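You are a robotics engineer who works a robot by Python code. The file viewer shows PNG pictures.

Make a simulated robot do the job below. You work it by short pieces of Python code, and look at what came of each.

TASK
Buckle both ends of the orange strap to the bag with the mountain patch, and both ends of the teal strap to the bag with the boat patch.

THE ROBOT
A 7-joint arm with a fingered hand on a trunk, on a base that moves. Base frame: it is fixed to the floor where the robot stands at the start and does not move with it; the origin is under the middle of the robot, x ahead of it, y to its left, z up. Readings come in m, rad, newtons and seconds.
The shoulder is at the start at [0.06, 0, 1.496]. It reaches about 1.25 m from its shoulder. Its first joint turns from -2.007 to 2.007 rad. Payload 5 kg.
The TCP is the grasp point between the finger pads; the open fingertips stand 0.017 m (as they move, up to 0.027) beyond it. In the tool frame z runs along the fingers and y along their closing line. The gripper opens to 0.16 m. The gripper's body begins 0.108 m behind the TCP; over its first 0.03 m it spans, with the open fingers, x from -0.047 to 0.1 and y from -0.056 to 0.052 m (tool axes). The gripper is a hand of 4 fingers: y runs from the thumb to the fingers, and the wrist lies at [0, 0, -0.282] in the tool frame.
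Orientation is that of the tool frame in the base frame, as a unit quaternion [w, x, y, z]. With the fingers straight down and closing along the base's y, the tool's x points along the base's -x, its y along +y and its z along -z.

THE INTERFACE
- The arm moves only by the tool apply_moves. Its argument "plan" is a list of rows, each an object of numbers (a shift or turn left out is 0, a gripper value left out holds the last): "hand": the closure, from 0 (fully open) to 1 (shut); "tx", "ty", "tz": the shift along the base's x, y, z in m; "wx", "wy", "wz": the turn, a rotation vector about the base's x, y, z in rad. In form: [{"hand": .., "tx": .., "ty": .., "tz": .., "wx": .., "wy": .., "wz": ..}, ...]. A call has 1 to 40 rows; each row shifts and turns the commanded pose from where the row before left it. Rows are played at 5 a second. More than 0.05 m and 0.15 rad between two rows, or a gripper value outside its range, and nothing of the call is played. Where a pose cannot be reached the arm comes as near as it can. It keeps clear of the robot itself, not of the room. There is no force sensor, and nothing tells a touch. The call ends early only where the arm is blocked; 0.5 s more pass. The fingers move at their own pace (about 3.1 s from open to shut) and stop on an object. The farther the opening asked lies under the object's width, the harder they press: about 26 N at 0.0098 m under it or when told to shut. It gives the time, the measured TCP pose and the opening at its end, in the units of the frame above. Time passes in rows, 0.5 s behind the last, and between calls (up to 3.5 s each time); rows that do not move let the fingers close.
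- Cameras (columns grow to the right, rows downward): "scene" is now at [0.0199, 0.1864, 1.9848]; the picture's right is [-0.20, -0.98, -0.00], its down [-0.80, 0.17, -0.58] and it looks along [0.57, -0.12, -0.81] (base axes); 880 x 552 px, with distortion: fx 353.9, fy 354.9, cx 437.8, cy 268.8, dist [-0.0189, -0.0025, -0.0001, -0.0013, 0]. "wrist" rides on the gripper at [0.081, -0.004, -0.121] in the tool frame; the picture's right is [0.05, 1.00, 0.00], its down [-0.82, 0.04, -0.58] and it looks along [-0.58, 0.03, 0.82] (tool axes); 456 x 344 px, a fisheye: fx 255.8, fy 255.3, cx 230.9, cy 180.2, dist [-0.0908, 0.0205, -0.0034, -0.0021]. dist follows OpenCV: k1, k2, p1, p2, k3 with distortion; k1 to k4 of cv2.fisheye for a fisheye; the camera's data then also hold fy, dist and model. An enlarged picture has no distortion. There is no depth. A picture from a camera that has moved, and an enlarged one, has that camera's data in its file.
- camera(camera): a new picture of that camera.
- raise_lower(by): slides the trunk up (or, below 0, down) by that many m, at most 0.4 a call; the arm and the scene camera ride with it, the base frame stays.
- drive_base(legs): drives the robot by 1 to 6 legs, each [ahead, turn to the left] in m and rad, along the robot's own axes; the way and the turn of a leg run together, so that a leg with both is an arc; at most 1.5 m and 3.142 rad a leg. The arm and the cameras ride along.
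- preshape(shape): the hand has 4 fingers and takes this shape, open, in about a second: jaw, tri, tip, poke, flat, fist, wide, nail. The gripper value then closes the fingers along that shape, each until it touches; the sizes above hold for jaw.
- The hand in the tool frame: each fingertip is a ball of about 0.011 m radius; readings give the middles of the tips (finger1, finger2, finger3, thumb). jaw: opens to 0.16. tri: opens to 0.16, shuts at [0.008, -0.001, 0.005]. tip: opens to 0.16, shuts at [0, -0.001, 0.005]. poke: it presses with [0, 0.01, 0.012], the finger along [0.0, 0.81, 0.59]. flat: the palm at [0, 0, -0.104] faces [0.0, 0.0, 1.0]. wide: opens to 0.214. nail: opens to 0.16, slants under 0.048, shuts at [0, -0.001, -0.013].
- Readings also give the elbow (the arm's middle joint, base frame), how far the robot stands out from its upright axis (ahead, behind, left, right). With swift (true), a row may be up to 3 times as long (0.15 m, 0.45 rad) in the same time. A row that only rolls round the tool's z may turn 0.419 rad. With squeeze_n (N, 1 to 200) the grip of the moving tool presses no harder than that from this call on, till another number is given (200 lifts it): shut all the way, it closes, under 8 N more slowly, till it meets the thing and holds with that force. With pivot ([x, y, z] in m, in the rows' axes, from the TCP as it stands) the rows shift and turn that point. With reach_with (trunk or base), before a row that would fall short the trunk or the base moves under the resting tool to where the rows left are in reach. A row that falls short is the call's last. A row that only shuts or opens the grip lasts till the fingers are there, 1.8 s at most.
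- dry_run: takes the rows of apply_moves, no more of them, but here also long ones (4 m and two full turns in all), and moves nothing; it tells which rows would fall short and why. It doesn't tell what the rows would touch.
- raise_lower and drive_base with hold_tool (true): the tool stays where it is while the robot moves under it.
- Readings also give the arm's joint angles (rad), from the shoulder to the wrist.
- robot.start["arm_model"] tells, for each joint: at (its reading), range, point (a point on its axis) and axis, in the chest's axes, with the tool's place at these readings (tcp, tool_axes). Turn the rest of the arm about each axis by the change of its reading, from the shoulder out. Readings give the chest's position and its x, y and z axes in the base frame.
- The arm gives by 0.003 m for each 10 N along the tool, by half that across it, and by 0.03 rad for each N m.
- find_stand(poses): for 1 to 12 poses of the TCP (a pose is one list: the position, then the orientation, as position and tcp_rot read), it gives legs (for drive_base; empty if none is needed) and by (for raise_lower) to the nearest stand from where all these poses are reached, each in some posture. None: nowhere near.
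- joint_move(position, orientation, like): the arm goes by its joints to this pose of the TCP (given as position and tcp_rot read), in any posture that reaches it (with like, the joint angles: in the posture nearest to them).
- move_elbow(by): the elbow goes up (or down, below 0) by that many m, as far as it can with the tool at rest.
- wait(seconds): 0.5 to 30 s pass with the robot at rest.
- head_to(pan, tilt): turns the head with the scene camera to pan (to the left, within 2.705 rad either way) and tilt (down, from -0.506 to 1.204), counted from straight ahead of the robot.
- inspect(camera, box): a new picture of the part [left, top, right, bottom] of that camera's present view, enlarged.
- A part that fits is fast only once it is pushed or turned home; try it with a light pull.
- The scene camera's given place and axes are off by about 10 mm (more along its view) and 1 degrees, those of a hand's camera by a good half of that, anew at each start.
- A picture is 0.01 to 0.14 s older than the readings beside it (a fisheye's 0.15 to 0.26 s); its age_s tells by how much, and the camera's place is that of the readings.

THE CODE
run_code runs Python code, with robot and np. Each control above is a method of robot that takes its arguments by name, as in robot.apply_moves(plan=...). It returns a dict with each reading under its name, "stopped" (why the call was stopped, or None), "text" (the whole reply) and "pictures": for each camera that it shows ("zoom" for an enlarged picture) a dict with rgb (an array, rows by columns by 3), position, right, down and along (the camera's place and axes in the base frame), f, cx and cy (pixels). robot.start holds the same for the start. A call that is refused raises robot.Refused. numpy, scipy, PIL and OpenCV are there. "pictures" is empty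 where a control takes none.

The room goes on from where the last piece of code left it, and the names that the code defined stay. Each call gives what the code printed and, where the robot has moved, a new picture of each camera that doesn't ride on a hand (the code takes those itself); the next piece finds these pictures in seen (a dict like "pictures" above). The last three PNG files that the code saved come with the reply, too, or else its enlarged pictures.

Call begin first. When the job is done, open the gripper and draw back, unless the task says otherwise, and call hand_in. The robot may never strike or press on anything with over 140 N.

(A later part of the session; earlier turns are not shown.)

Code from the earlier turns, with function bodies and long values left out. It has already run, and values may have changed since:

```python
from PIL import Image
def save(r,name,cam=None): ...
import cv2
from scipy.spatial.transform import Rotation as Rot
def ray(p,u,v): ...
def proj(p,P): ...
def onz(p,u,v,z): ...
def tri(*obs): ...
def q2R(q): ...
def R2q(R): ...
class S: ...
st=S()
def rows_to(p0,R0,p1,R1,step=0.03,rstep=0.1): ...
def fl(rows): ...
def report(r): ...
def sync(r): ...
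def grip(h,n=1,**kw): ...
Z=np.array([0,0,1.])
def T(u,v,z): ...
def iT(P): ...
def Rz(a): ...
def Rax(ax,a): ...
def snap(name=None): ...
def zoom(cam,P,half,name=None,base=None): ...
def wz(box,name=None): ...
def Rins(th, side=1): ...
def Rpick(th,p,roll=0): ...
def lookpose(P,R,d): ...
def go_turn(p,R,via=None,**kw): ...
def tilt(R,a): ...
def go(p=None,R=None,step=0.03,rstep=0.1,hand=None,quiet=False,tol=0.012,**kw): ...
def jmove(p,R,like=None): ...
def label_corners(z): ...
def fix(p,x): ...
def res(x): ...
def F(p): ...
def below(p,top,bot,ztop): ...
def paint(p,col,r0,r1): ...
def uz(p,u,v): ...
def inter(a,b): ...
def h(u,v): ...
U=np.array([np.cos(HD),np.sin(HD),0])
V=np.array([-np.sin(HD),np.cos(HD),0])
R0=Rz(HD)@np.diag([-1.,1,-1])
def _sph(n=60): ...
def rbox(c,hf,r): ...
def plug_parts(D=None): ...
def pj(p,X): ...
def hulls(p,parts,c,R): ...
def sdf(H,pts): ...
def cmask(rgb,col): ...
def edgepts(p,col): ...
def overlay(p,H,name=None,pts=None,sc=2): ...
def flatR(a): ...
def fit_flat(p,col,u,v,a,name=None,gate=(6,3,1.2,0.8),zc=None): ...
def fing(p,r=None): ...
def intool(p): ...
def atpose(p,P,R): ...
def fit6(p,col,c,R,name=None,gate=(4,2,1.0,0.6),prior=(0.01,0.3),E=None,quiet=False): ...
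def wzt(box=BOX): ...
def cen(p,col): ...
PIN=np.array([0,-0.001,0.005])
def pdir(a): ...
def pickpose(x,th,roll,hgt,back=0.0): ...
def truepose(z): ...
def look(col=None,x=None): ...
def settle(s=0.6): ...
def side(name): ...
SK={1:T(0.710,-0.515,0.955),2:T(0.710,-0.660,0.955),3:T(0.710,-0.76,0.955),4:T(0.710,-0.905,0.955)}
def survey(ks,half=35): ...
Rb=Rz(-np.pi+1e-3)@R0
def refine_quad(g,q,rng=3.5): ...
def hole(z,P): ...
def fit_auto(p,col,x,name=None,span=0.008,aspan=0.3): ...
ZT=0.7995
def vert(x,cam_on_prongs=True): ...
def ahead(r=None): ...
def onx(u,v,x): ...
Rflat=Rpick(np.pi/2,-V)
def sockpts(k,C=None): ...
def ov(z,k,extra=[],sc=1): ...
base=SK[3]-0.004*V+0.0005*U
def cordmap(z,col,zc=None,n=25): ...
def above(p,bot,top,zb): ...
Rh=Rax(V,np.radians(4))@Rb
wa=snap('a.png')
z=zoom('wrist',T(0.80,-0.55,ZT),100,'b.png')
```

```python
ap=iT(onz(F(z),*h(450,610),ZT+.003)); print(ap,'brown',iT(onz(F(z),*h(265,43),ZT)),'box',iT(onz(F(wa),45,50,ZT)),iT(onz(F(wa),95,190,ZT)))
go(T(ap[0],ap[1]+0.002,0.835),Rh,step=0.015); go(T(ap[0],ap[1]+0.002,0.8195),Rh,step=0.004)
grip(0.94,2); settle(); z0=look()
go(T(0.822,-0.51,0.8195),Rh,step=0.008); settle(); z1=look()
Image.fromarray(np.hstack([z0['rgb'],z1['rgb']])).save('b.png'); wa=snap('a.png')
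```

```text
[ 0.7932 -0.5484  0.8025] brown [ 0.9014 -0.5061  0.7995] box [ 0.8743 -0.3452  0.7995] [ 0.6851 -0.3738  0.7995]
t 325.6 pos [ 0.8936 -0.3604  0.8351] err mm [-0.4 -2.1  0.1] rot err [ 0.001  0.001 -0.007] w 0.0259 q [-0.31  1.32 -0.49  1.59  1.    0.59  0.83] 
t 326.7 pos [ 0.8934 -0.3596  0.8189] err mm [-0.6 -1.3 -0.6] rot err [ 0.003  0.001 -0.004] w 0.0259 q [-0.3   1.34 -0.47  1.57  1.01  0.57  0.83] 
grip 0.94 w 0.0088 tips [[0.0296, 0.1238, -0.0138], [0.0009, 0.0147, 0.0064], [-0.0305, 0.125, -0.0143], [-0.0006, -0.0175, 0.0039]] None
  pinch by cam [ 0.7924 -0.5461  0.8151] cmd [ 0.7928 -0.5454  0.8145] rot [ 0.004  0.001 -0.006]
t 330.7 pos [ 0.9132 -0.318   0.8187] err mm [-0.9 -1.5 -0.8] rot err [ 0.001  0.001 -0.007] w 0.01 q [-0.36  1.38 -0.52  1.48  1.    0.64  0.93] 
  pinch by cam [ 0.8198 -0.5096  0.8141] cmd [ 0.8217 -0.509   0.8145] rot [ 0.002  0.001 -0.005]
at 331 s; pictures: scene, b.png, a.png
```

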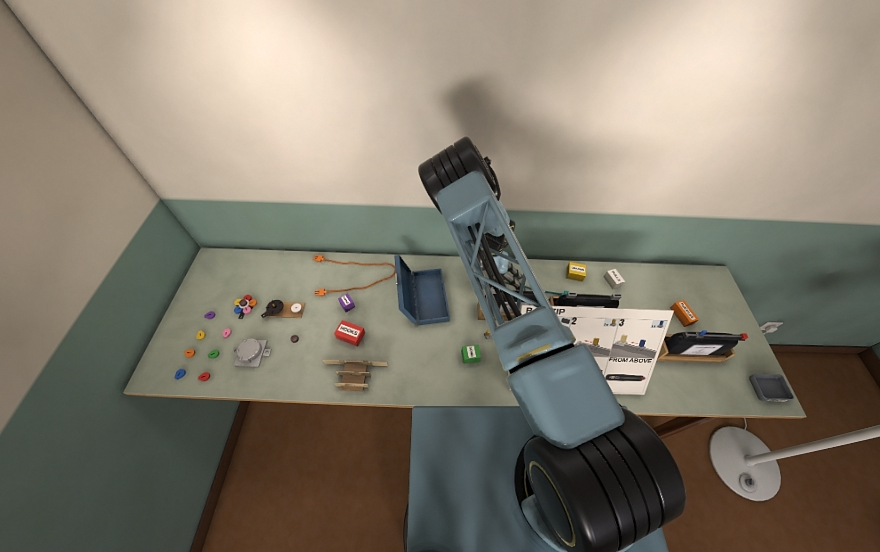

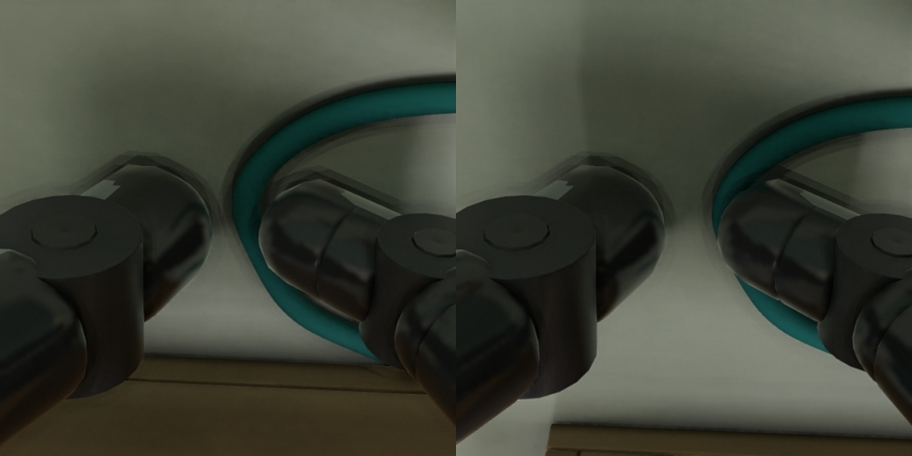

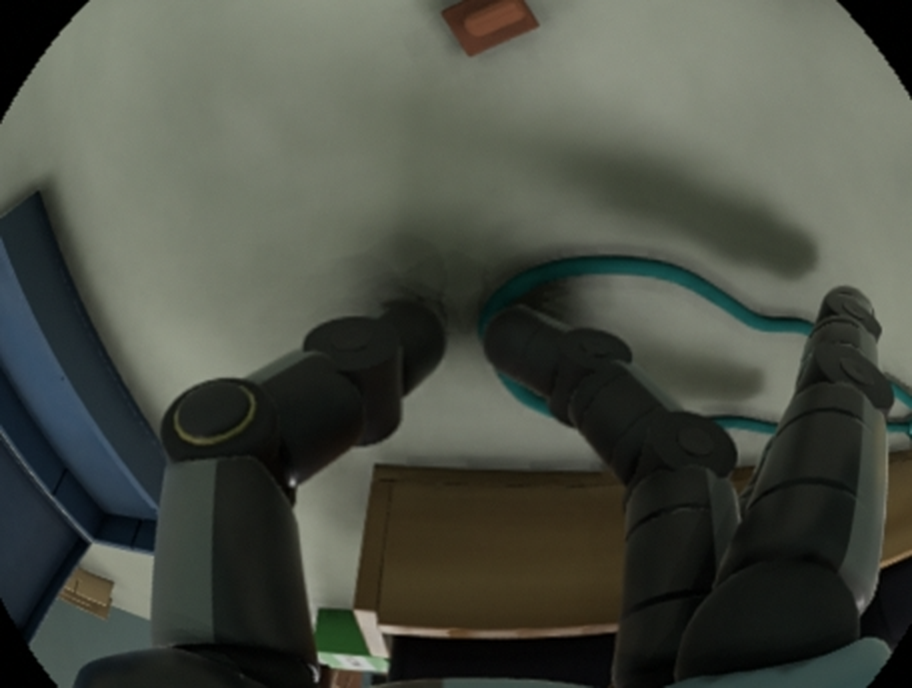

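```python
go(T(0.848,-0.50,0.8195),Rh,step=0.008)
go(T(0.848,-0.41,0.8195),Rh,step=0.008)
go(T(0.848,-0.418,0.8195),Rh,step=0.008)
go(T(0.848,-0.42,0.90),Rh,step=0.02)
go(T(0.83,-0.60,1.04),Rb); grip(0.6,1); settle()
wa=snap('a.png'); z=zoom('wrist',T(0.80,-0.68,ZT),50,'b.png')
```

```text
t 332.6 pos [ 0.9358 -0.3016  0.8189] err mm [-1.5 -0.6 -0.6] rot err [ 0.001  0.003 -0.004] w 0.0097 q [-0.37  1.41 -0.54  1.4   0.97  0.69  1.  ] 
t 335.5 pos [ 0.9161 -0.2159  0.8194] err mm [-1.4 -2.7 -0.1] rot err [ 0.001  0.001 -0.006] w 0.0096 q [-0.49  1.43 -0.55  1.36  0.98  0.71  1.13] 
t 336.2 pos [ 0.9164 -0.2217  0.8205] err mm [-2.8 -0.7  1. ] rot err [ 0.003  0.003 -0.004] w 0.0107 q [-0.48  1.43 -0.55  1.37  0.98  0.71  1.11] 
t 337.7 pos [ 0.919  -0.2257  0.9001] err mm [-0.7 -2.7  0.1] rot err [ 0.001  0.001 -0.004] w 0.0088 q [-0.51  1.29 -0.59  1.48  0.94  0.76  1.1 ] 
t 339.7 pos [ 0.9424 -0.4033  1.0396] err mm [ 0.7 -0.8 -0.4] rot err [ 0.006  0.001 -0.005] w 0.0088 q [-0.34  1.03 -0.66  1.71  0.91  0.74  0.8 ] 
grip 0.6 w 0.0623 tips [[0.0293, 0.1228, -0.0128], [0.0005, 0.0423, 0.007], [-0.0305, 0.125, -0.0143], [0.0, -0.044, 0.0041]] None
at 342 s; pictures: scene, a.png, b.png
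```

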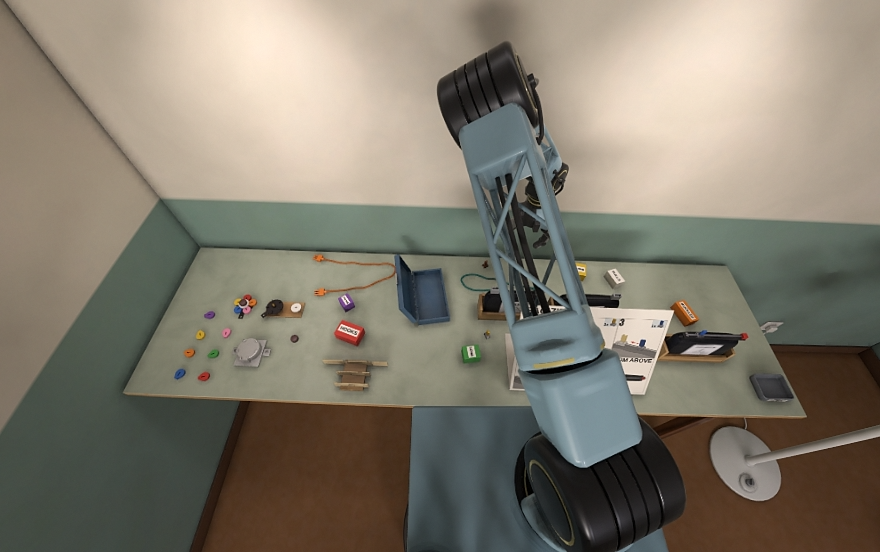

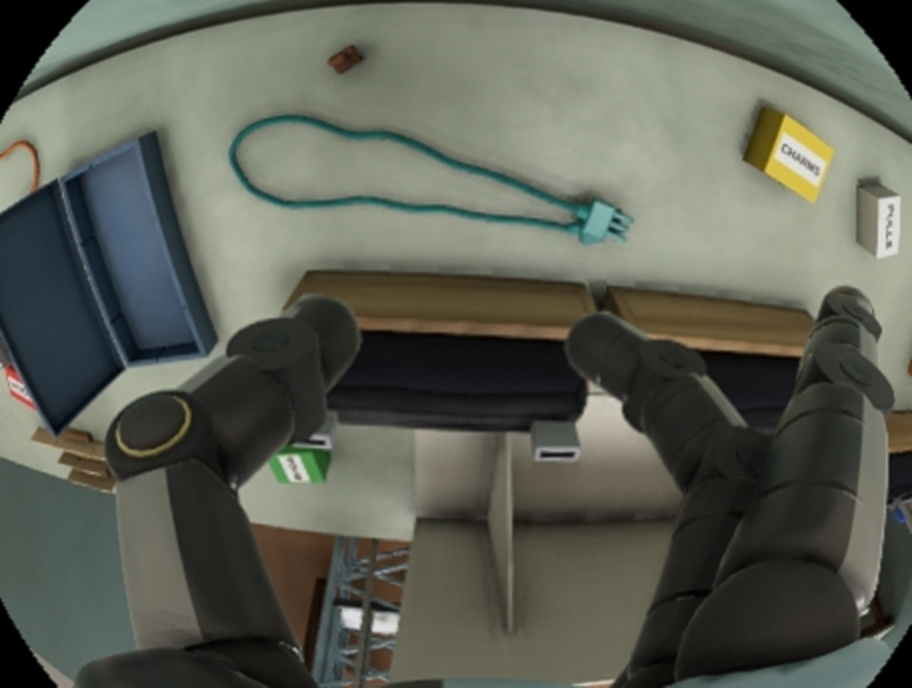

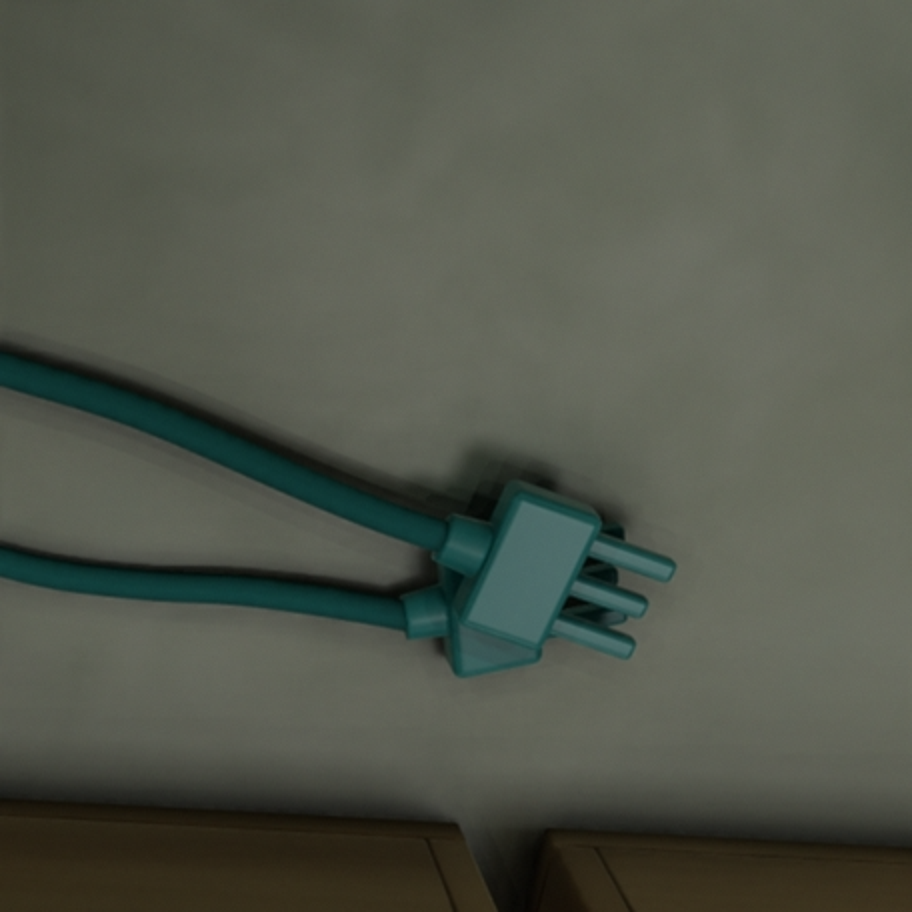

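```python
z1=z
go(T(0.82,-0.66,0.97),Rz(-np.pi/2-0.4)@R0,rstep=0.14); settle()
z2=zoom('wrist',T(0.80,-0.71,ZT+0.015),45,'a.png'); wa=snap('b.png')
```

```text
t 343.8 pos [ 0.9463 -0.4654  0.9704] err mm [ 1.1 -2.1  0.4] rot err [-0.002 -0.001  0.002] w 0.0625 q [-0.05  1.04 -0.36  1.68  0.63  0.54 -0.27]
at 344 s; pictures: scene, a.png, b.png
```

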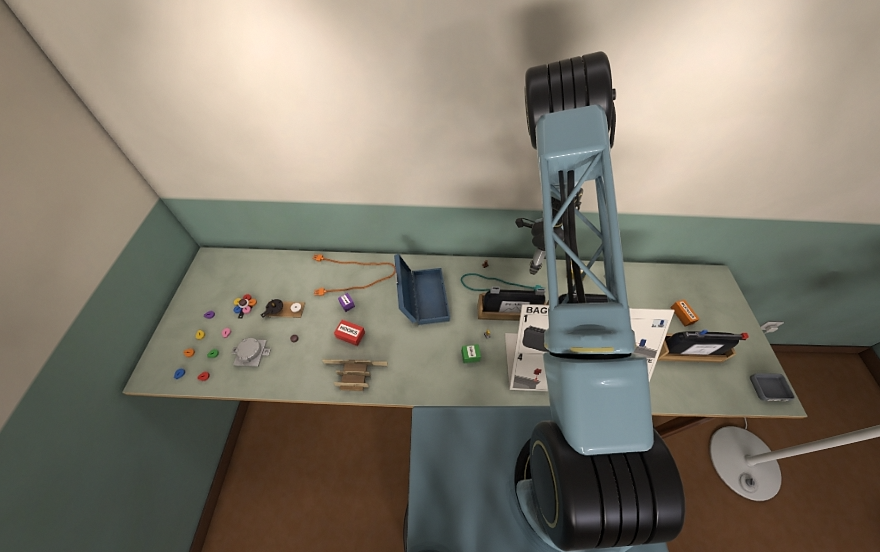

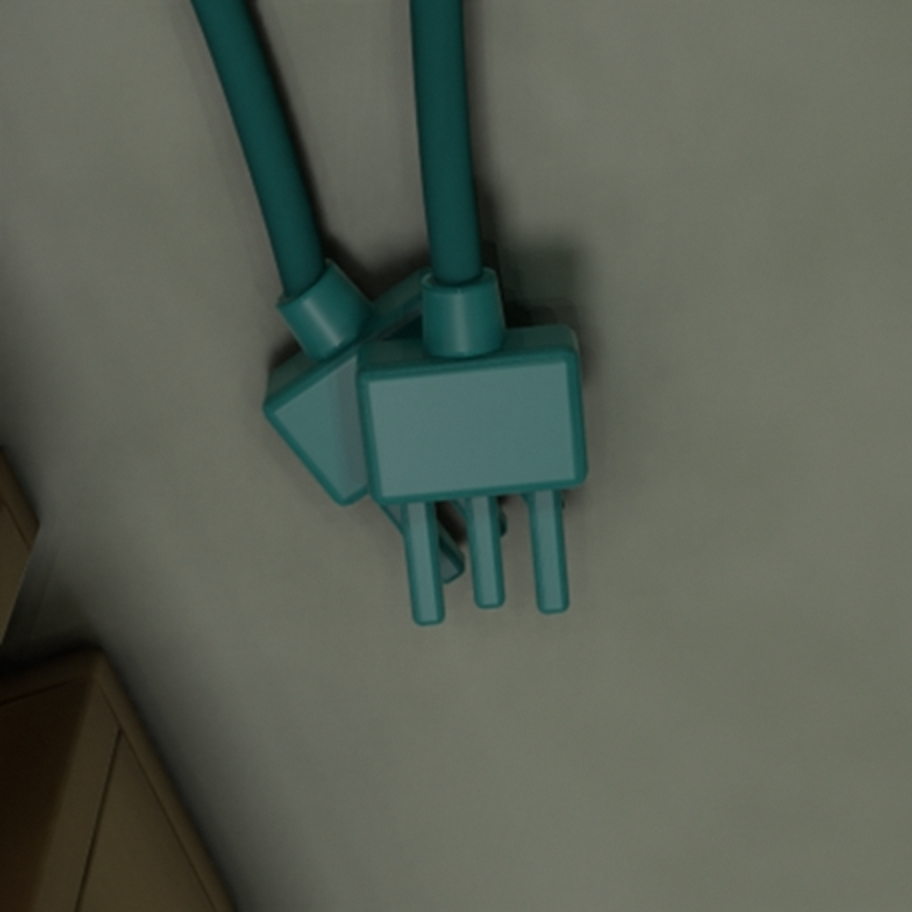

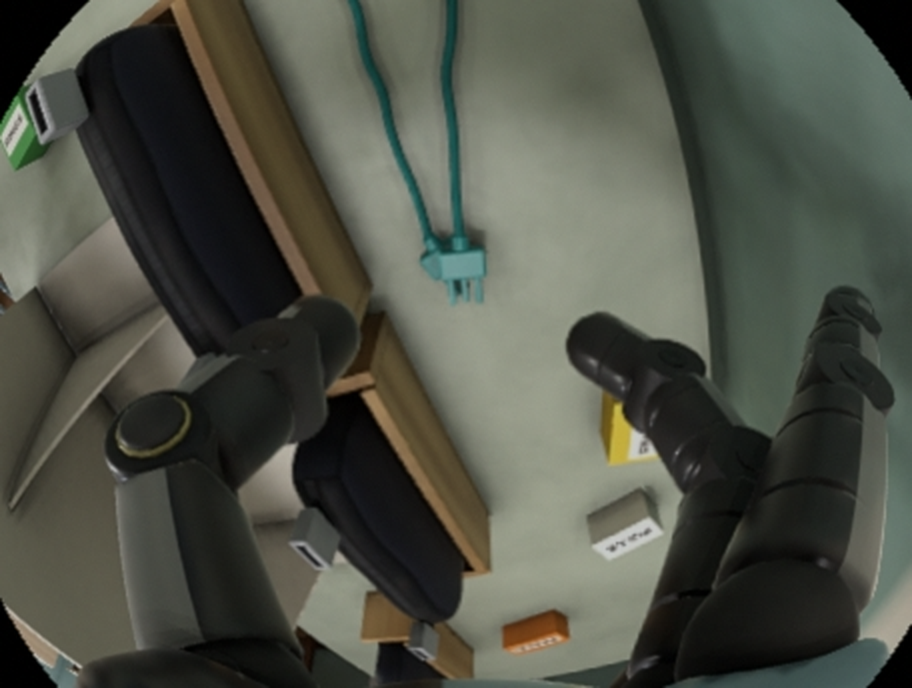

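```python
c2=[(369,384),(569,362),(576,478),(385,496)]; c1=[(469,622),(524,500),(592,524),(538,642)]
X=[tri((F(z1),*h(*a)),(F(z2),*h(*b))) for a,b in zip(c1,c2)]
W=np.array([iT(x[0]) for x in X]); print(W,[x[1] for x in X])
cA=W.mean(0); d=(W[2]+W[3]-W[0]-W[1]); aA=np.arctan2(d[1],d[0]); print(cA,np.degrees(aA))
def handpts(p,R):
    P=dict(thumbK=(0,-0.062,-0.051),thumbD=(0,-0.040,-0.018),thumbT=(0,-0.029,0.004),fingT=(0,0.027,0.006),idle1=(0.03,0.125,-0.015),idle3=(-0.03,0.125,-0.015),idle3g=(-0.03,0.095,0.005),cam=(0.09,0,-0.125),palmT=(0,-0.056,-0.12),wrist=(0,0,-0.282))
    for k,v in P.items(): print(' ',k,iT(p+R@np.array(v)))
for da,roll in [(-8,8)]:
    pd=pdir(aA+np.radians(da)); R=Rpick(np.pi/2,-pd,np.radians(-roll))
    p=T(cA[0],cA[1],cA[2]-0.002)-R@PIN; handpts(p,R)
```

```text
[[ 0.7934 -0.6871  0.8212]
 [ 0.8164 -0.6929  0.8197]
 [ 0.813  -0.7063  0.8214]
 [ 0.7901 -0.7013  0.8209]] [[0.0, 0.0], [0.0, 0.0], [0.0005, 0.0005], [0.0002, 0.0002]]
[ 0.8032 -0.6969  0.8208] -103.72393396030392
  thumbK [ 0.7543 -0.6774  0.8827]
  thumbD [ 0.7703 -0.6838  0.847 ]
  thumbT [ 0.7776 -0.6867  0.8237]
  fingT [ 0.8288 -0.7071  0.8139]
  idle1 [ 0.9328 -0.7162  0.8211]
  idle3 [ 0.9106 -0.772   0.8211]
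  idle3g [ 0.8804 -0.76    0.8054]
  cam [ 0.8542 -0.6204  0.9474]
  palmT [ 0.7688 -0.6832  0.9502]
  wrist [ 0.8412 -0.7121  1.1029]
at 344 s; pictures: none, as the robot has not moved
```

```python
grip(0.77,2)
pd=pdir(aA+np.radians(-6)); R=Rpick(np.pi/2,-pd,np.radians(-6))
p=T(cA[0],cA[1],0.8205)-R@PIN
go(p+[0,0,0.13]+0.02*U,R,step=0.02); go(p+[0,0,0.04]+0.004*U,R,step=0.015); settle(); z0=look()
go(p+[0,0,0.010],R,step=0.006); settle(); z1=look()
go(p,R,step=0.003); settle(); z2=look(); print(st.last['fingertips'])
Image.fromarray(np.hstack([z0['rgb'],z1['rgb'],z2['rgb']])).save('b.png'); wa=snap('a.png')
```

```text
grip 0.77 w 0.0352 tips [[0.0293, 0.1228, -0.0128], [0.0, 0.0276, 0.0066], [-0.0305, 0.125, -0.0143], [0.0009, -0.0309, 0.0043]] None
t 347.3 pos [ 0.9576 -0.4995  0.9555] err mm [-0.4 -0.8  0.1] rot err [-0.001  0.    -0.002] w 0.0373 q [ 0.01  1.12 -0.38  1.54  0.56  0.7  -0.3 ] 
t 349.2 pos [ 0.9432 -0.5029  0.8642] err mm [ 0.9 -0.6 -1.2] rot err [-0.001  0.003 -0.002] w 0.0373 q [ 0.04  1.25 -0.33  1.5   0.61  0.61 -0.33] 
  pinch by cam [ 0.8057 -0.6972  0.8591] cmd [ 0.8072 -0.6969  0.8605] rot [-0.     0.    -0.002]
t 351.3 pos [ 0.937  -0.5054  0.8347] err mm [-1.4 -2.3 -0.7] rot err [-0.001  0.    -0.002] w 0.0373 q [ 0.06  1.3  -0.31  1.47  0.61  0.58 -0.33] 
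  pinch by cam [ 0.8015 -0.6963  0.8288] cmd [ 0.8032 -0.6969  0.8305] rot [-0.001  0.    -0.001]
t 353.0 pos [ 0.9387 -0.5031  0.8272] err mm [0.3 0.  1.8] rot err [-0.     0.012 -0.004] w 0.0348 q [ 0.06  1.32 -0.31  1.45  0.61  0.59 -0.32] 
  pinch by cam [ 0.8024 -0.6966  0.8212] cmd [ 0.8032 -0.6969  0.8205] rot [-0.004  0.013 -0.003]
[[0.0306, 0.1241, -0.0145], [0.0, 0.0276, 0.0066], [-0.0305, 0.125, -0.0143], [0.0001, -0.0309, 0.0048]]
at 354 s; pictures: scene, b.png, a.png
```

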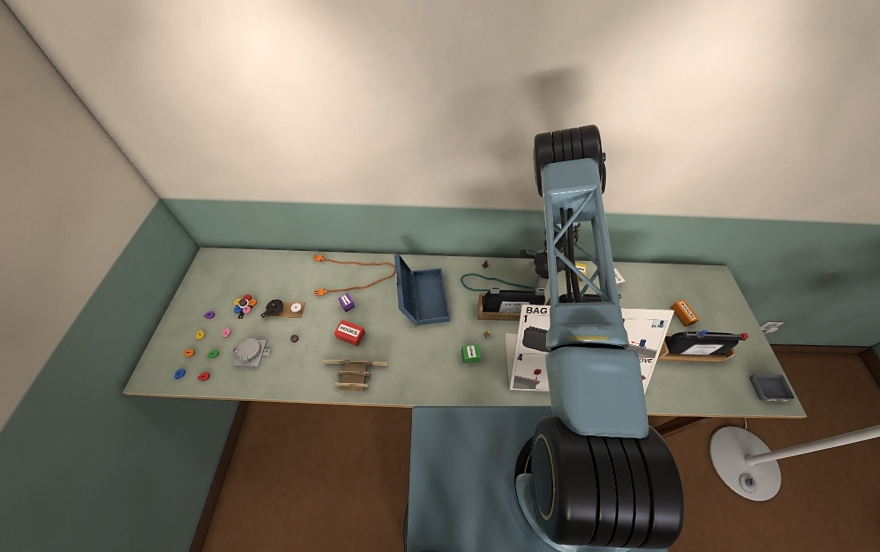

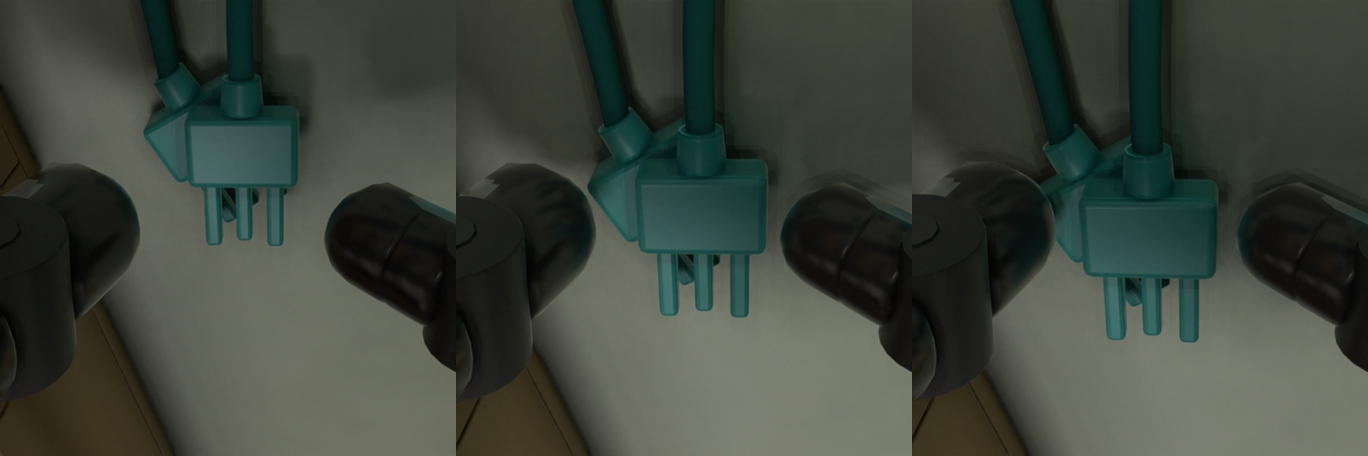

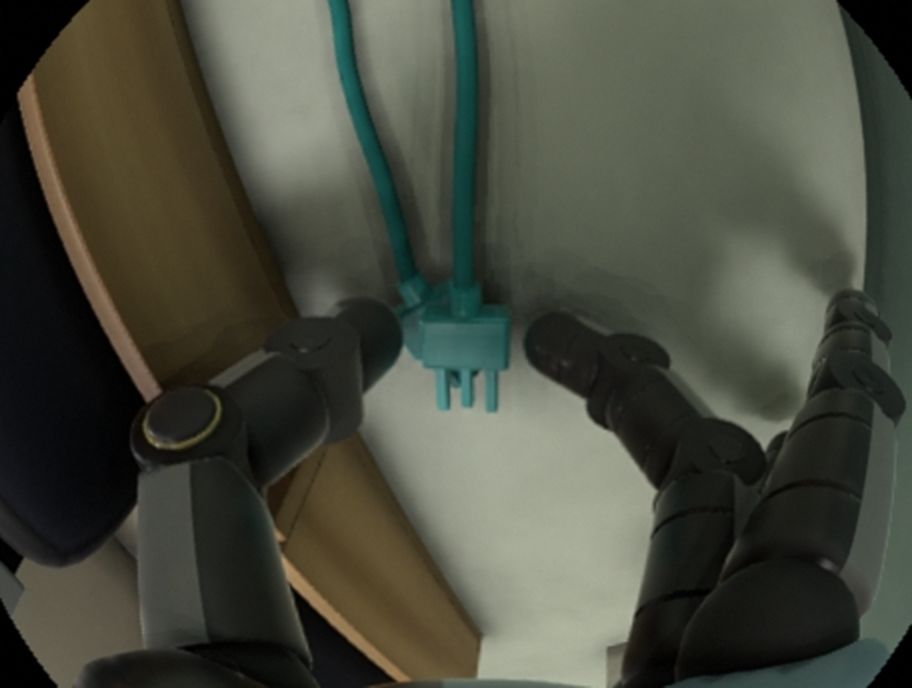

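```python
def held(lo=0.017,hi=0.030):
    w_=st.last['gripper_width']
    if not lo<w_<hi: raise RuntimeError('grip lost? width %s'%w_)
def path(way,quiet=False,**kw):
    rows=[];p0,Rr=st.p,st.R
    for (p1,R1,step) in way:
        rows+=rows_to(p0,Rr,p1,R1,step,0.13); p0,Rr=np.array(p1,float),R1
    rows=fl(rows); assert len(rows)<=40,len(rows)
    r=robot.apply_moves(plan=rows,**kw)
    if r['stopped'] or 'out of reach' in r['text']:
        print(r['text']); sync(r); st.last=r; raise RuntimeError('stopped/short')
    st.p,st.R=p0,Rr; st.last=r
    if not quiet: report(r)
    return r
go(st.p+[0,0,0.0008],quiet=True)
grip(1.0,2,squeeze_n=10)
go(st.p+[0,0,0.02]+0.003*U,step=0.007); held(); z0=look()
Rs=Rpick(np.pi/2,V); base=SK[3]-0.002*V+0.002*U
ims=[z0['rgb']]
try:
    path([(T(0.83,-0.71,0.92),st.R,0.03),(T(0.80,-0.73,1.01),Rs,0.035),(base+0.045*Z,Rs,0.035),(base+0.024*Z,Rs,0.012),(base+0.016*Z,Rs,0.004)]); held(); ims.append(ov(look(),3))
    go(base+0.0105*Z,step=0.0015,squeeze_n=5); held(); ims.append(ov(look(),3)); print(st.last['fingertips'])
finally:
    Image.fromarray(np.hstack(ims)).save('b.png'); wa=snap('a.png')
```

```text
grip 1.0 w 0.0228 tips [[0.0299, 0.1143, -0.0069], [0.0004, 0.0222, 0.0063], [-0.0299, 0.1137, -0.0059], [0.0004, -0.0231, 0.0044]] None
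t 356.3 pos [ 0.9405 -0.5044  0.8448] err mm [-0.9 -1.9 -1.4] rot err [-0.001  0.    -0.002] w 0.0217 q [ 0.06  1.28 -0.31  1.48  0.6   0.59 -0.33] 
  pinch by cam [ 0.8052 -0.698   0.8402] cmd [ 0.8062 -0.6969  0.8413] rot [-0.001 -0.    -0.001]
t 359.6 pos [ 0.857  -0.5896  0.9744] err mm [-1.8 -1.  -1.1] rot err [ 0.002  0.006 -0.005] w 0.0216 q [ 0.24  0.94 -0.22  1.9   0.52  0.36 -0.83] 
  pinch by cam [ 0.7044 -0.7633  0.9686] cmd [ 0.7071 -0.7632  0.9705] rot [ 0.003  0.002 -0.004]
t 361.1 pos [ 0.8589 -0.59    0.9702] err mm [ 0.1 -1.4  0.2] rot err [ 0.004  0.005 -0.005] w 0.0233 q [ 0.24  0.95 -0.21  1.9   0.52  0.36 -0.83] 
  pinch by cam [ 0.7054 -0.764   0.9658] cmd [ 0.7071 -0.7632  0.965 ] rot [ 0.002  0.002 -0.004]
[[0.0295, 0.1016, 0.0009], [0.0, 0.0206, 0.0057], [-0.0301, 0.1032, 0.0], [0.0, -0.0241, 0.0037]]
at 361 s; pictures: scene, b.png, a.png
```

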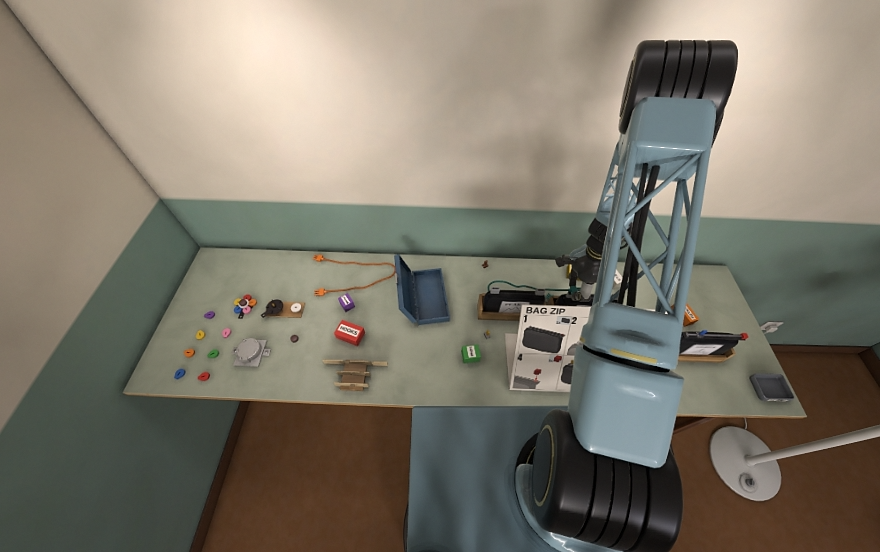

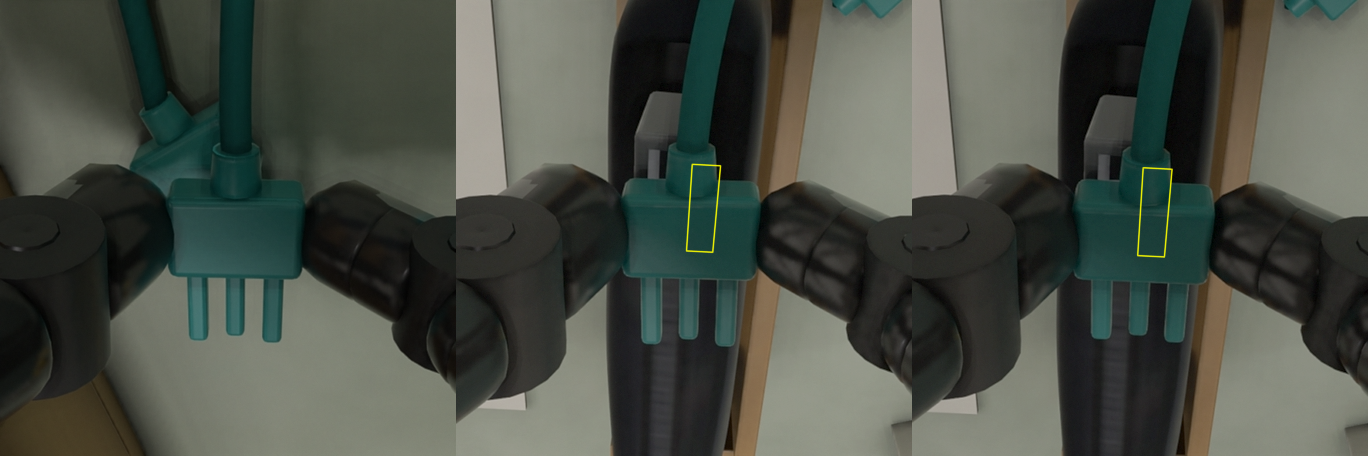

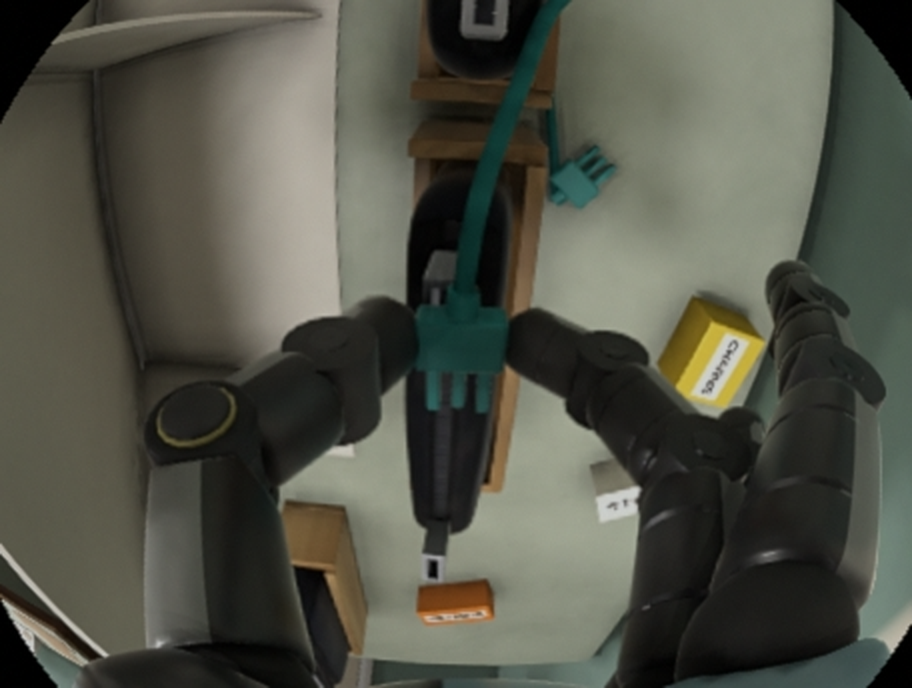

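```python
r=robot.apply_moves(plan=[dict(tx=0.)]*4,squeeze_n=18); st.last=r; print(r['gripper_width'],r['fingertips'])
go(base+0.05*Z+0.035*V,step=0.012); settle(); held(); z0=look()
zz=zoom('wrist',SK[3],45); z4=zoom('wrist',SK[4],30); z2_=zoom('wrist',SK[2],30)
Image.fromarray(np.hstack([ov(z0,3),ov(z4,4),ov(z2_,2)])).save('b.png'); wa=snap('a.png')
zoom('scene',(SK[3]+SK[2])/2,90,'c.png')
```

```text
0.0221 [[0.0296, 0.0963, 0.0036], [-0.0003, 0.0201, 0.0055], [-0.03, 0.095, 0.0037], [0.0006, -0.0226, 0.0039]]
t 363.6 pos [ 0.8483 -0.5566  1.0085] err mm [-2.8 -2.2 -1. ] rot err [ 0.001  0.004 -0.005] w 0.0214 q [ 0.17  0.87 -0.24  1.96  0.52  0.38 -0.77] 
  pinch by cam [ 0.7056 -0.7283  1.0044] cmd [ 0.7071 -0.7282  1.0045] rot [ 0.003  0.002 -0.004]
at 364 s; pictures: scene, b.png, a.png, c.png
```

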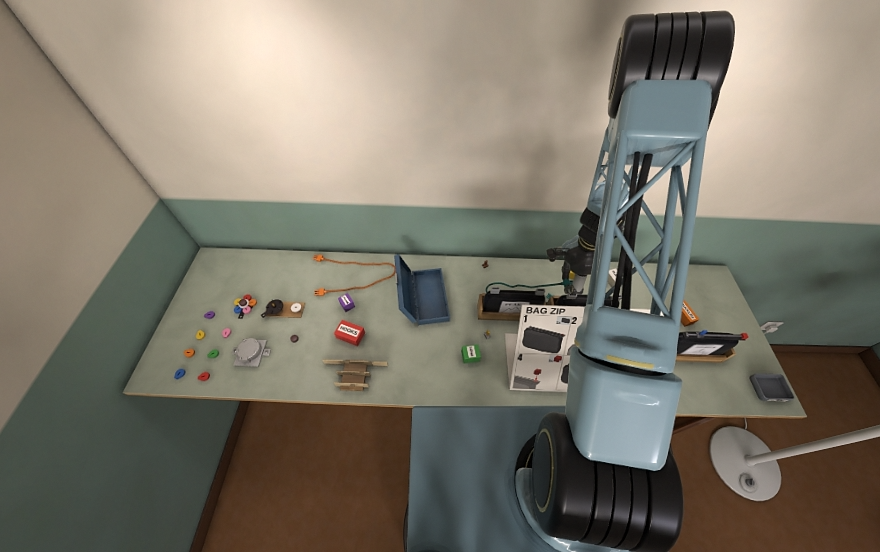

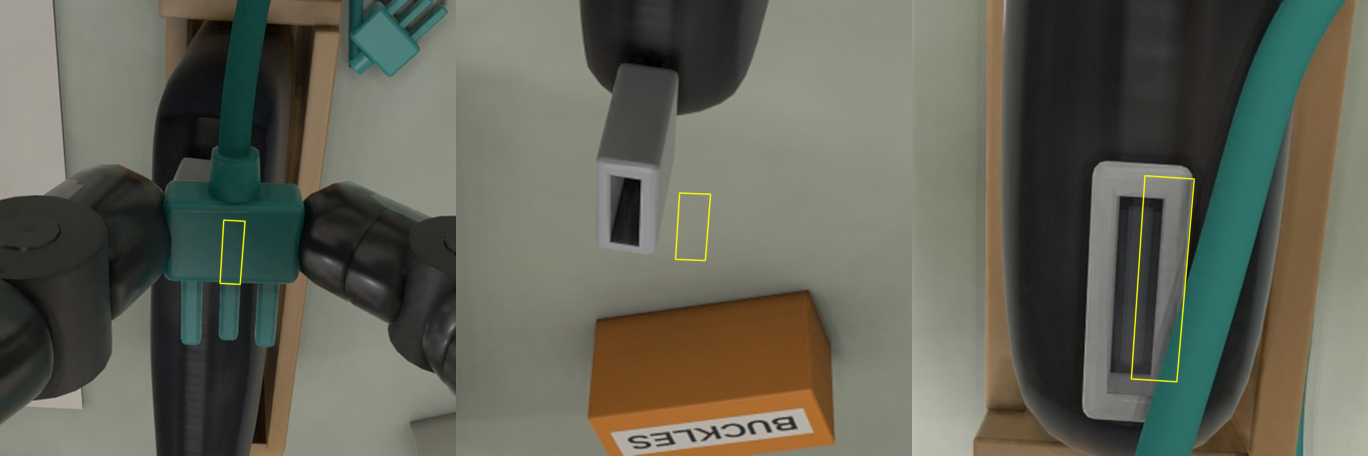

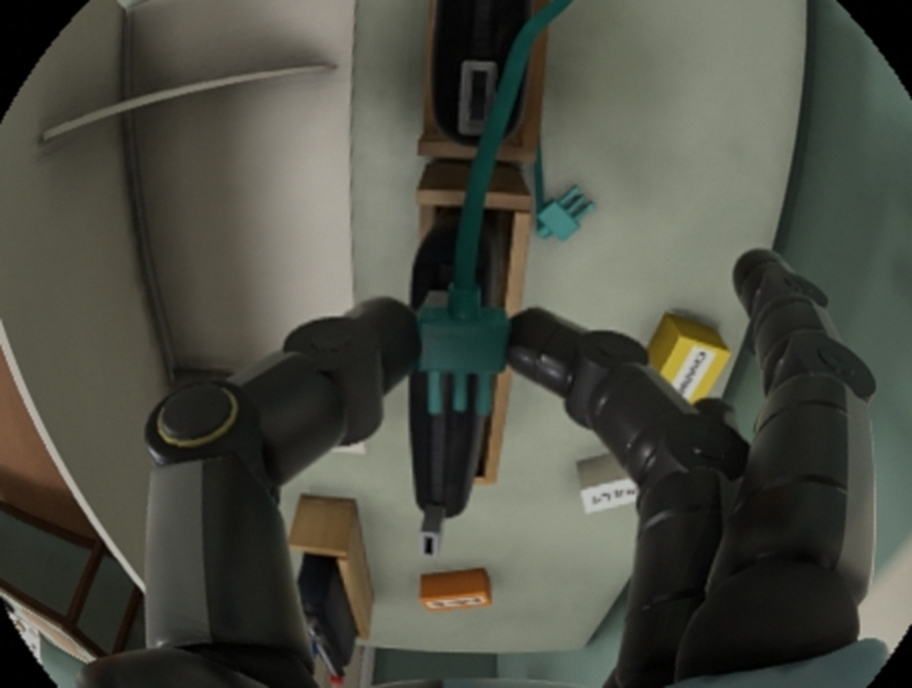

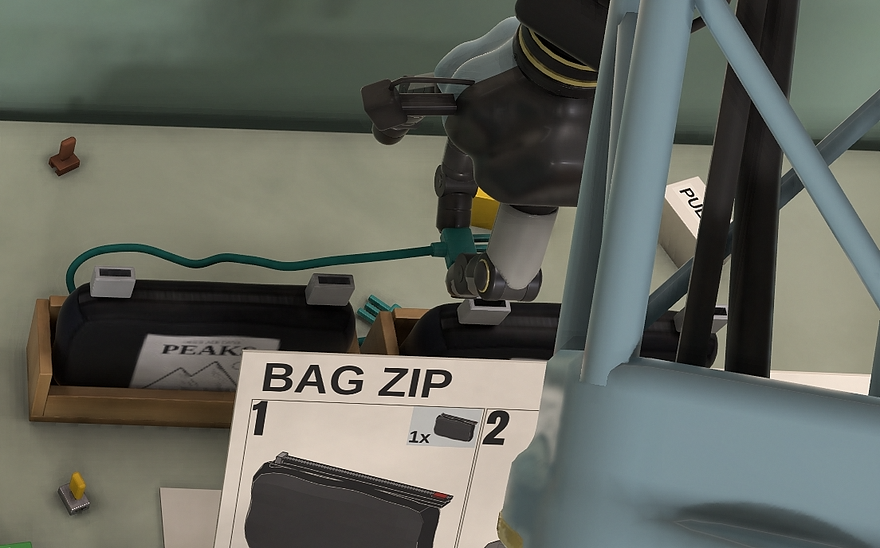

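```python
def hole_at(z,P,rad=150):
    g=cv2.GaussianBlur(z['rgb'].mean(2).astype(np.float32),(0,0),0.6); c0=pj(F(z),np.array([P]))[0]; best=None
    for th in (70,60,80,50,90,100,40,110):
        cs,hh=cv2.findContours((g>th).astype(np.uint8),cv2.RETR_CCOMP,cv2.CHAIN_APPROX_NONE)
        if hh is None: continue
        for c,k in zip(cs,hh[0]):
            if k[3]<0 or not 500<cv2.contourArea(c)<20000 or np.linalg.norm(c[:,0].mean(0)-c0)>rad: continue
            q=cv2.approxPolyDP(cv2.convexHull(c),4,True)[:,0].astype(float)
            if len(q)==4 and cv2.contourArea(c)>0.9*cv2.contourArea(q.astype(np.float32)): best=q
        if best is not None: break
    if best is None: return None
    q=refine_quad(g,best); W=np.array([iT(onz(F(z),u,v,P[2])) for u,v in q]); W-=W.mean(0)
    return q[np.argsort(np.arctan2(W[:,1],W[:,0]))]
go(SK[3]+0.05*Z-0.02*V+0.004*U,step=0.015); settle(); held()
za=zoom('wrist',SK[3]-0.008*U,36,'a.png'); zb=zoom('wrist',SK[4]-0.01*U,30,'b.png')
for z_,k in ((za,3),(zb,4)):
    q=hole_at(z_,SK[k]-0.008*U)
    if q is not None:
        W=np.array([iT(onz(F(z_),u,v,SK[k][2])) for u,v in q]); print(k,W,W.mean(0))
z0=look(); Image.fromarray(z0['rgb']).resize((912,912)).save('c.png')
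```

```text
t 365.4 pos [ 0.8649 -0.6068  1.0087] err mm [ 0.2 -1.1 -0.8] rot err [ 0.005  0.003 -0.005] w 0.0214 q [ 0.25  0.89 -0.24  1.9   0.48  0.42 -0.82] 
3 [[ 0.6905 -0.7703  0.9595]
 [ 0.696  -0.7706  0.9595]
 [ 0.6959 -0.7506  0.9595]
 [ 0.6906 -0.7503  0.9595]] [ 0.6932 -0.7605  0.9595]
4 [[ 0.6909 -0.9107  0.9591]
 [ 0.6962 -0.9116  0.9591]
 [ 0.6963 -0.8916  0.9591]
 [ 0.6909 -0.8906  0.9591]] [ 0.6936 -0.9011  0.9591]
  pinch by cam [ 0.7078 -0.7823  1.0033] cmd [ 0.7091 -0.7812  1.0045] rot [ 0.002  0.003 -0.004]
at 368 s; pictures: scene, a.png, b.png, c.png
```

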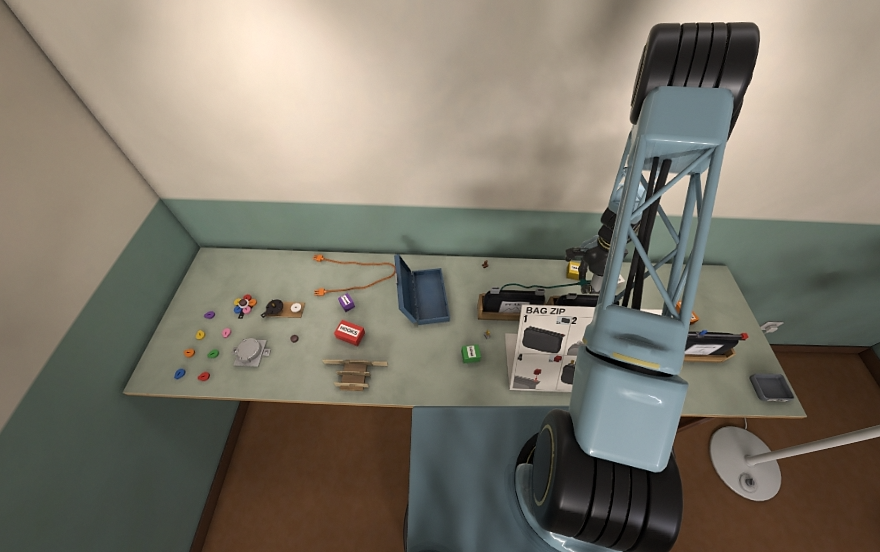

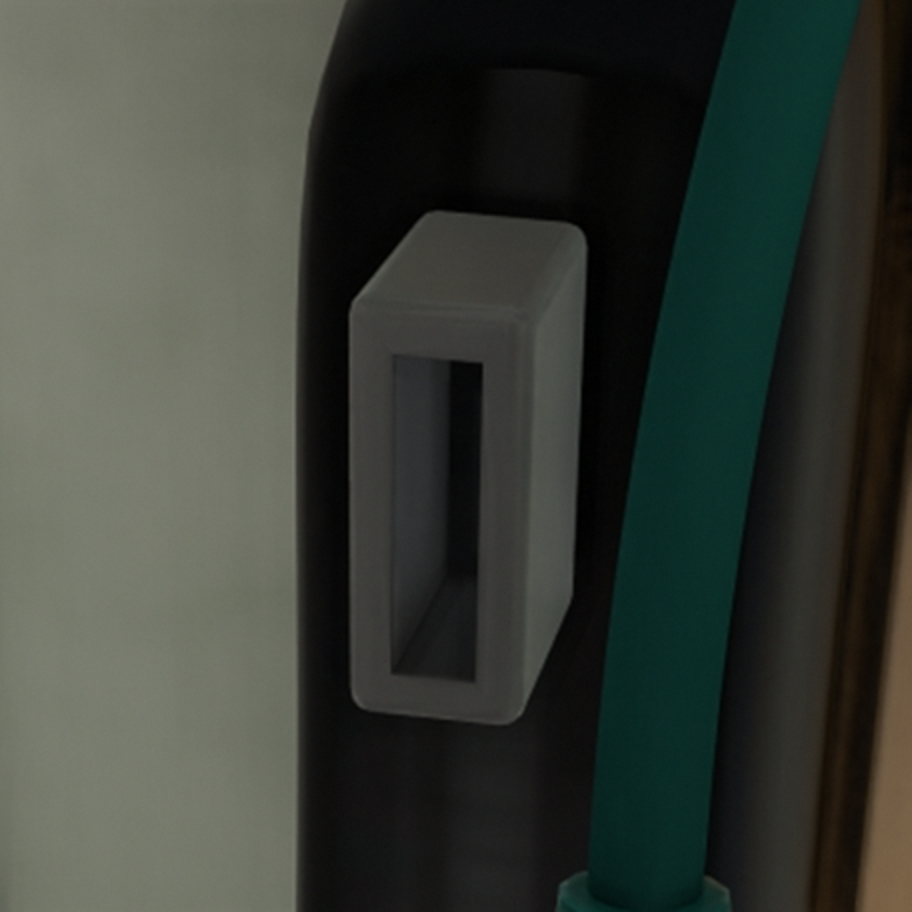

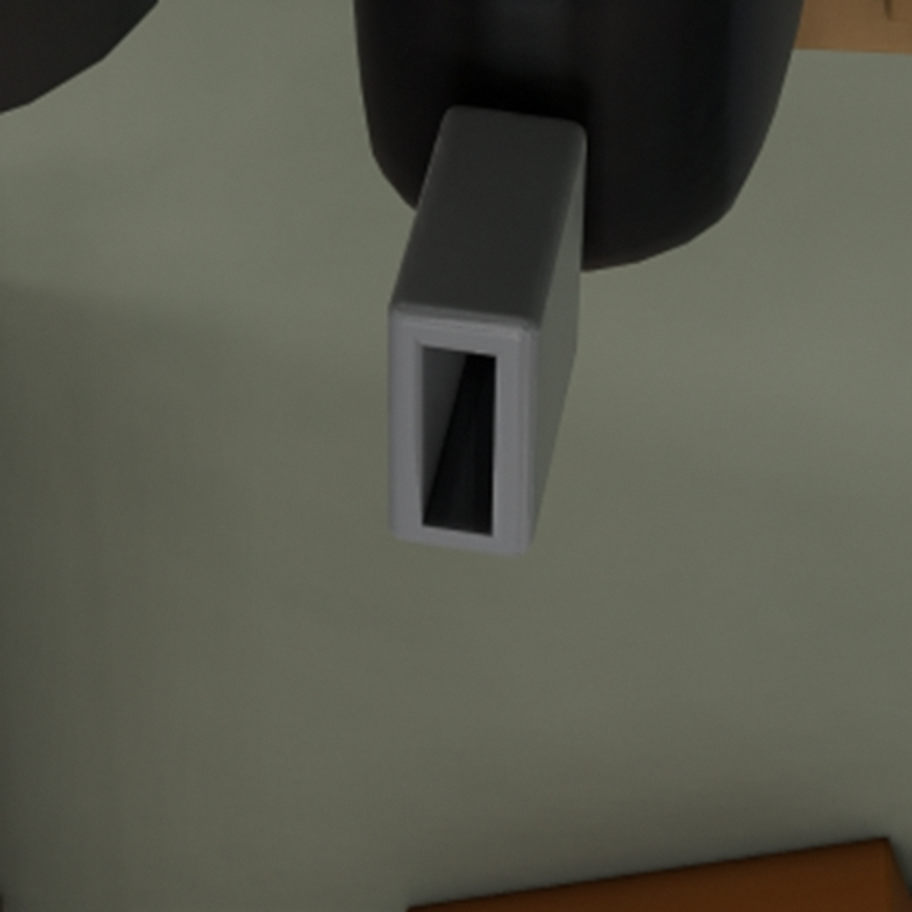

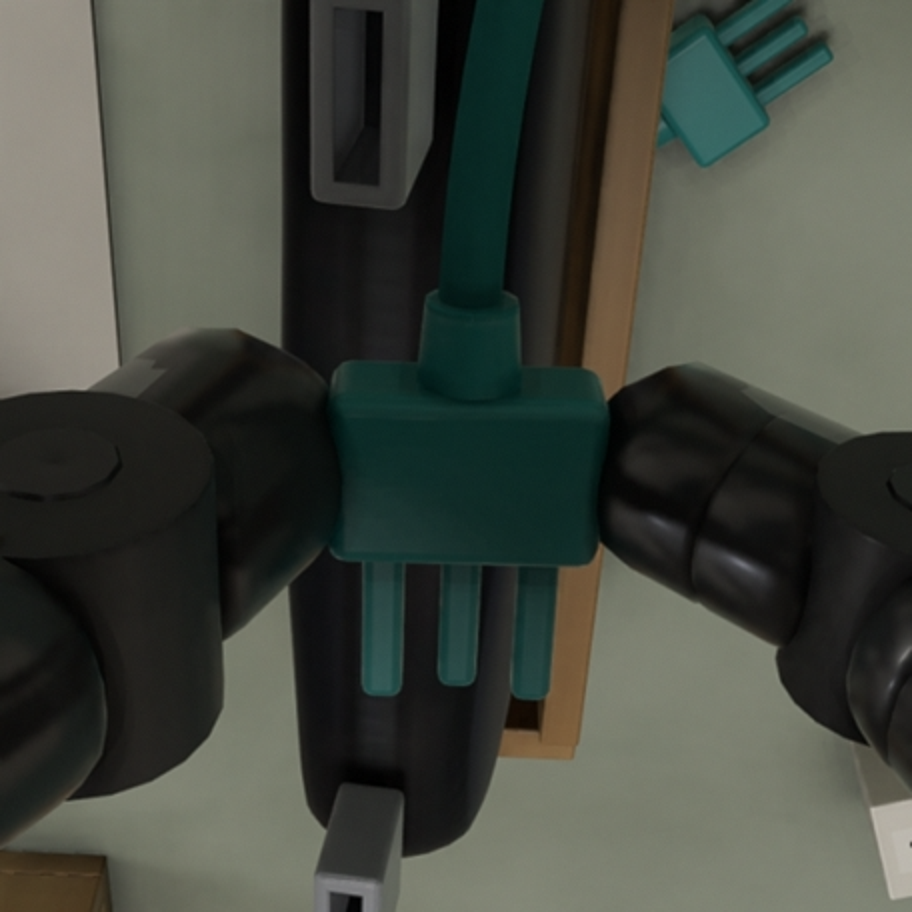

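```python
S3n=T(0.6932,-0.7605,0.9595); SK[3]=S3n.copy(); SK[4]=T(0.6936,-0.9025,0.9591)
vf=-0.7605+0.0133; top=0.9595; uu=0.6946
def lean(L): return Rpick(np.radians(90-L),V)
def gopin(P,R,**kw): return go(np.array(P)-R@PIN,R,**kw)
def rotpin(R,rstep=0.08,P=None,**kw):
    P0=st.p+st.R@PIN; P1=P0 if P is None else np.array(P); dw=Rot.from_matrix(R@st.R.T).as_rotvec(); n=int(max(1,np.ceil(np.linalg.norm(dw)/rstep)))
    way=[]
    for i in range(1,n+1):
        Ri=Rot.from_rotvec(dw*i/n).as_matrix()@st.R; way.append((P0+(P1-P0)*i/n-Ri@PIN,Ri,0.05))
    return path(way,**kw)
rotpin(lean(50),P=T(uu,vf+0.022,top+0.05),rstep=0.1); held()
ims=[]
gopin(T(uu,vf+0.022,top+0.015),lean(50),step=0.008); settle(); held(); ims.append(ov(look(),3))
zoom('scene',SK[3],60,'c.png')
gopin(T(uu,vf+0.012,top+0.016),lean(50),step=0.002,squeeze_n=5); settle(); held(); ims.append(ov(look(),3))
gopin(T(uu,vf+0.003,top+0.018),lean(50),step=0.002); settle(); held(); ims.append(ov(look(),3))
Image.fromarray(np.hstack(ims)).save('b.png'); zoom('scene',SK[3],60,'a.png')
```

```text
t 373.5 pos [ 0.839  -0.5602  1.0134] err mm [-0.  -2.2  0.7] rot err [-0.002  0.002  0.004] w 0.0217 q [ 0.75  1.11  0.11  1.62  0.64  1.1  -1.14] 
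t 375.0 pos [ 0.8371 -0.5581  0.9758] err mm [-1.9 -0.1 -1.9] rot err [0.    0.002 0.002] w 0.0215 q [ 0.75  1.18  0.12  1.59  0.64  1.08 -1.16] 
  pinch by cam [ 0.6932 -0.7251  0.9742] cmd [ 0.6946 -0.7252  0.9745] rot [0.    0.002 0.004]
t 378.2 pos [ 0.8409 -0.5697  0.9778] err mm [-0.3 -2.  -0.9] rot err [-0.     0.002  0.001] w 0.021 q [ 0.76  1.18  0.11  1.57  0.63  1.09 -1.16] 
  pinch by cam [ 0.6935 -0.7366  0.9734] cmd [ 0.6946 -0.7352  0.9755] rot [0.    0.002 0.004]
t 380.4 pos [ 0.8442 -0.5766  0.9808] err mm [ 1.  -0.1  0.1] rot err [-0.     0.002  0.001] w 0.0209 q [ 0.77  1.18  0.11  1.56  0.62  1.11 -1.15] 
  pinch by cam [ 0.6959 -0.7436  0.9755] cmd [ 0.6946 -0.7442  0.9775] rot [0.    0.003 0.004]
at 382 s; pictures: scene, c.png, b.png, a.png
```

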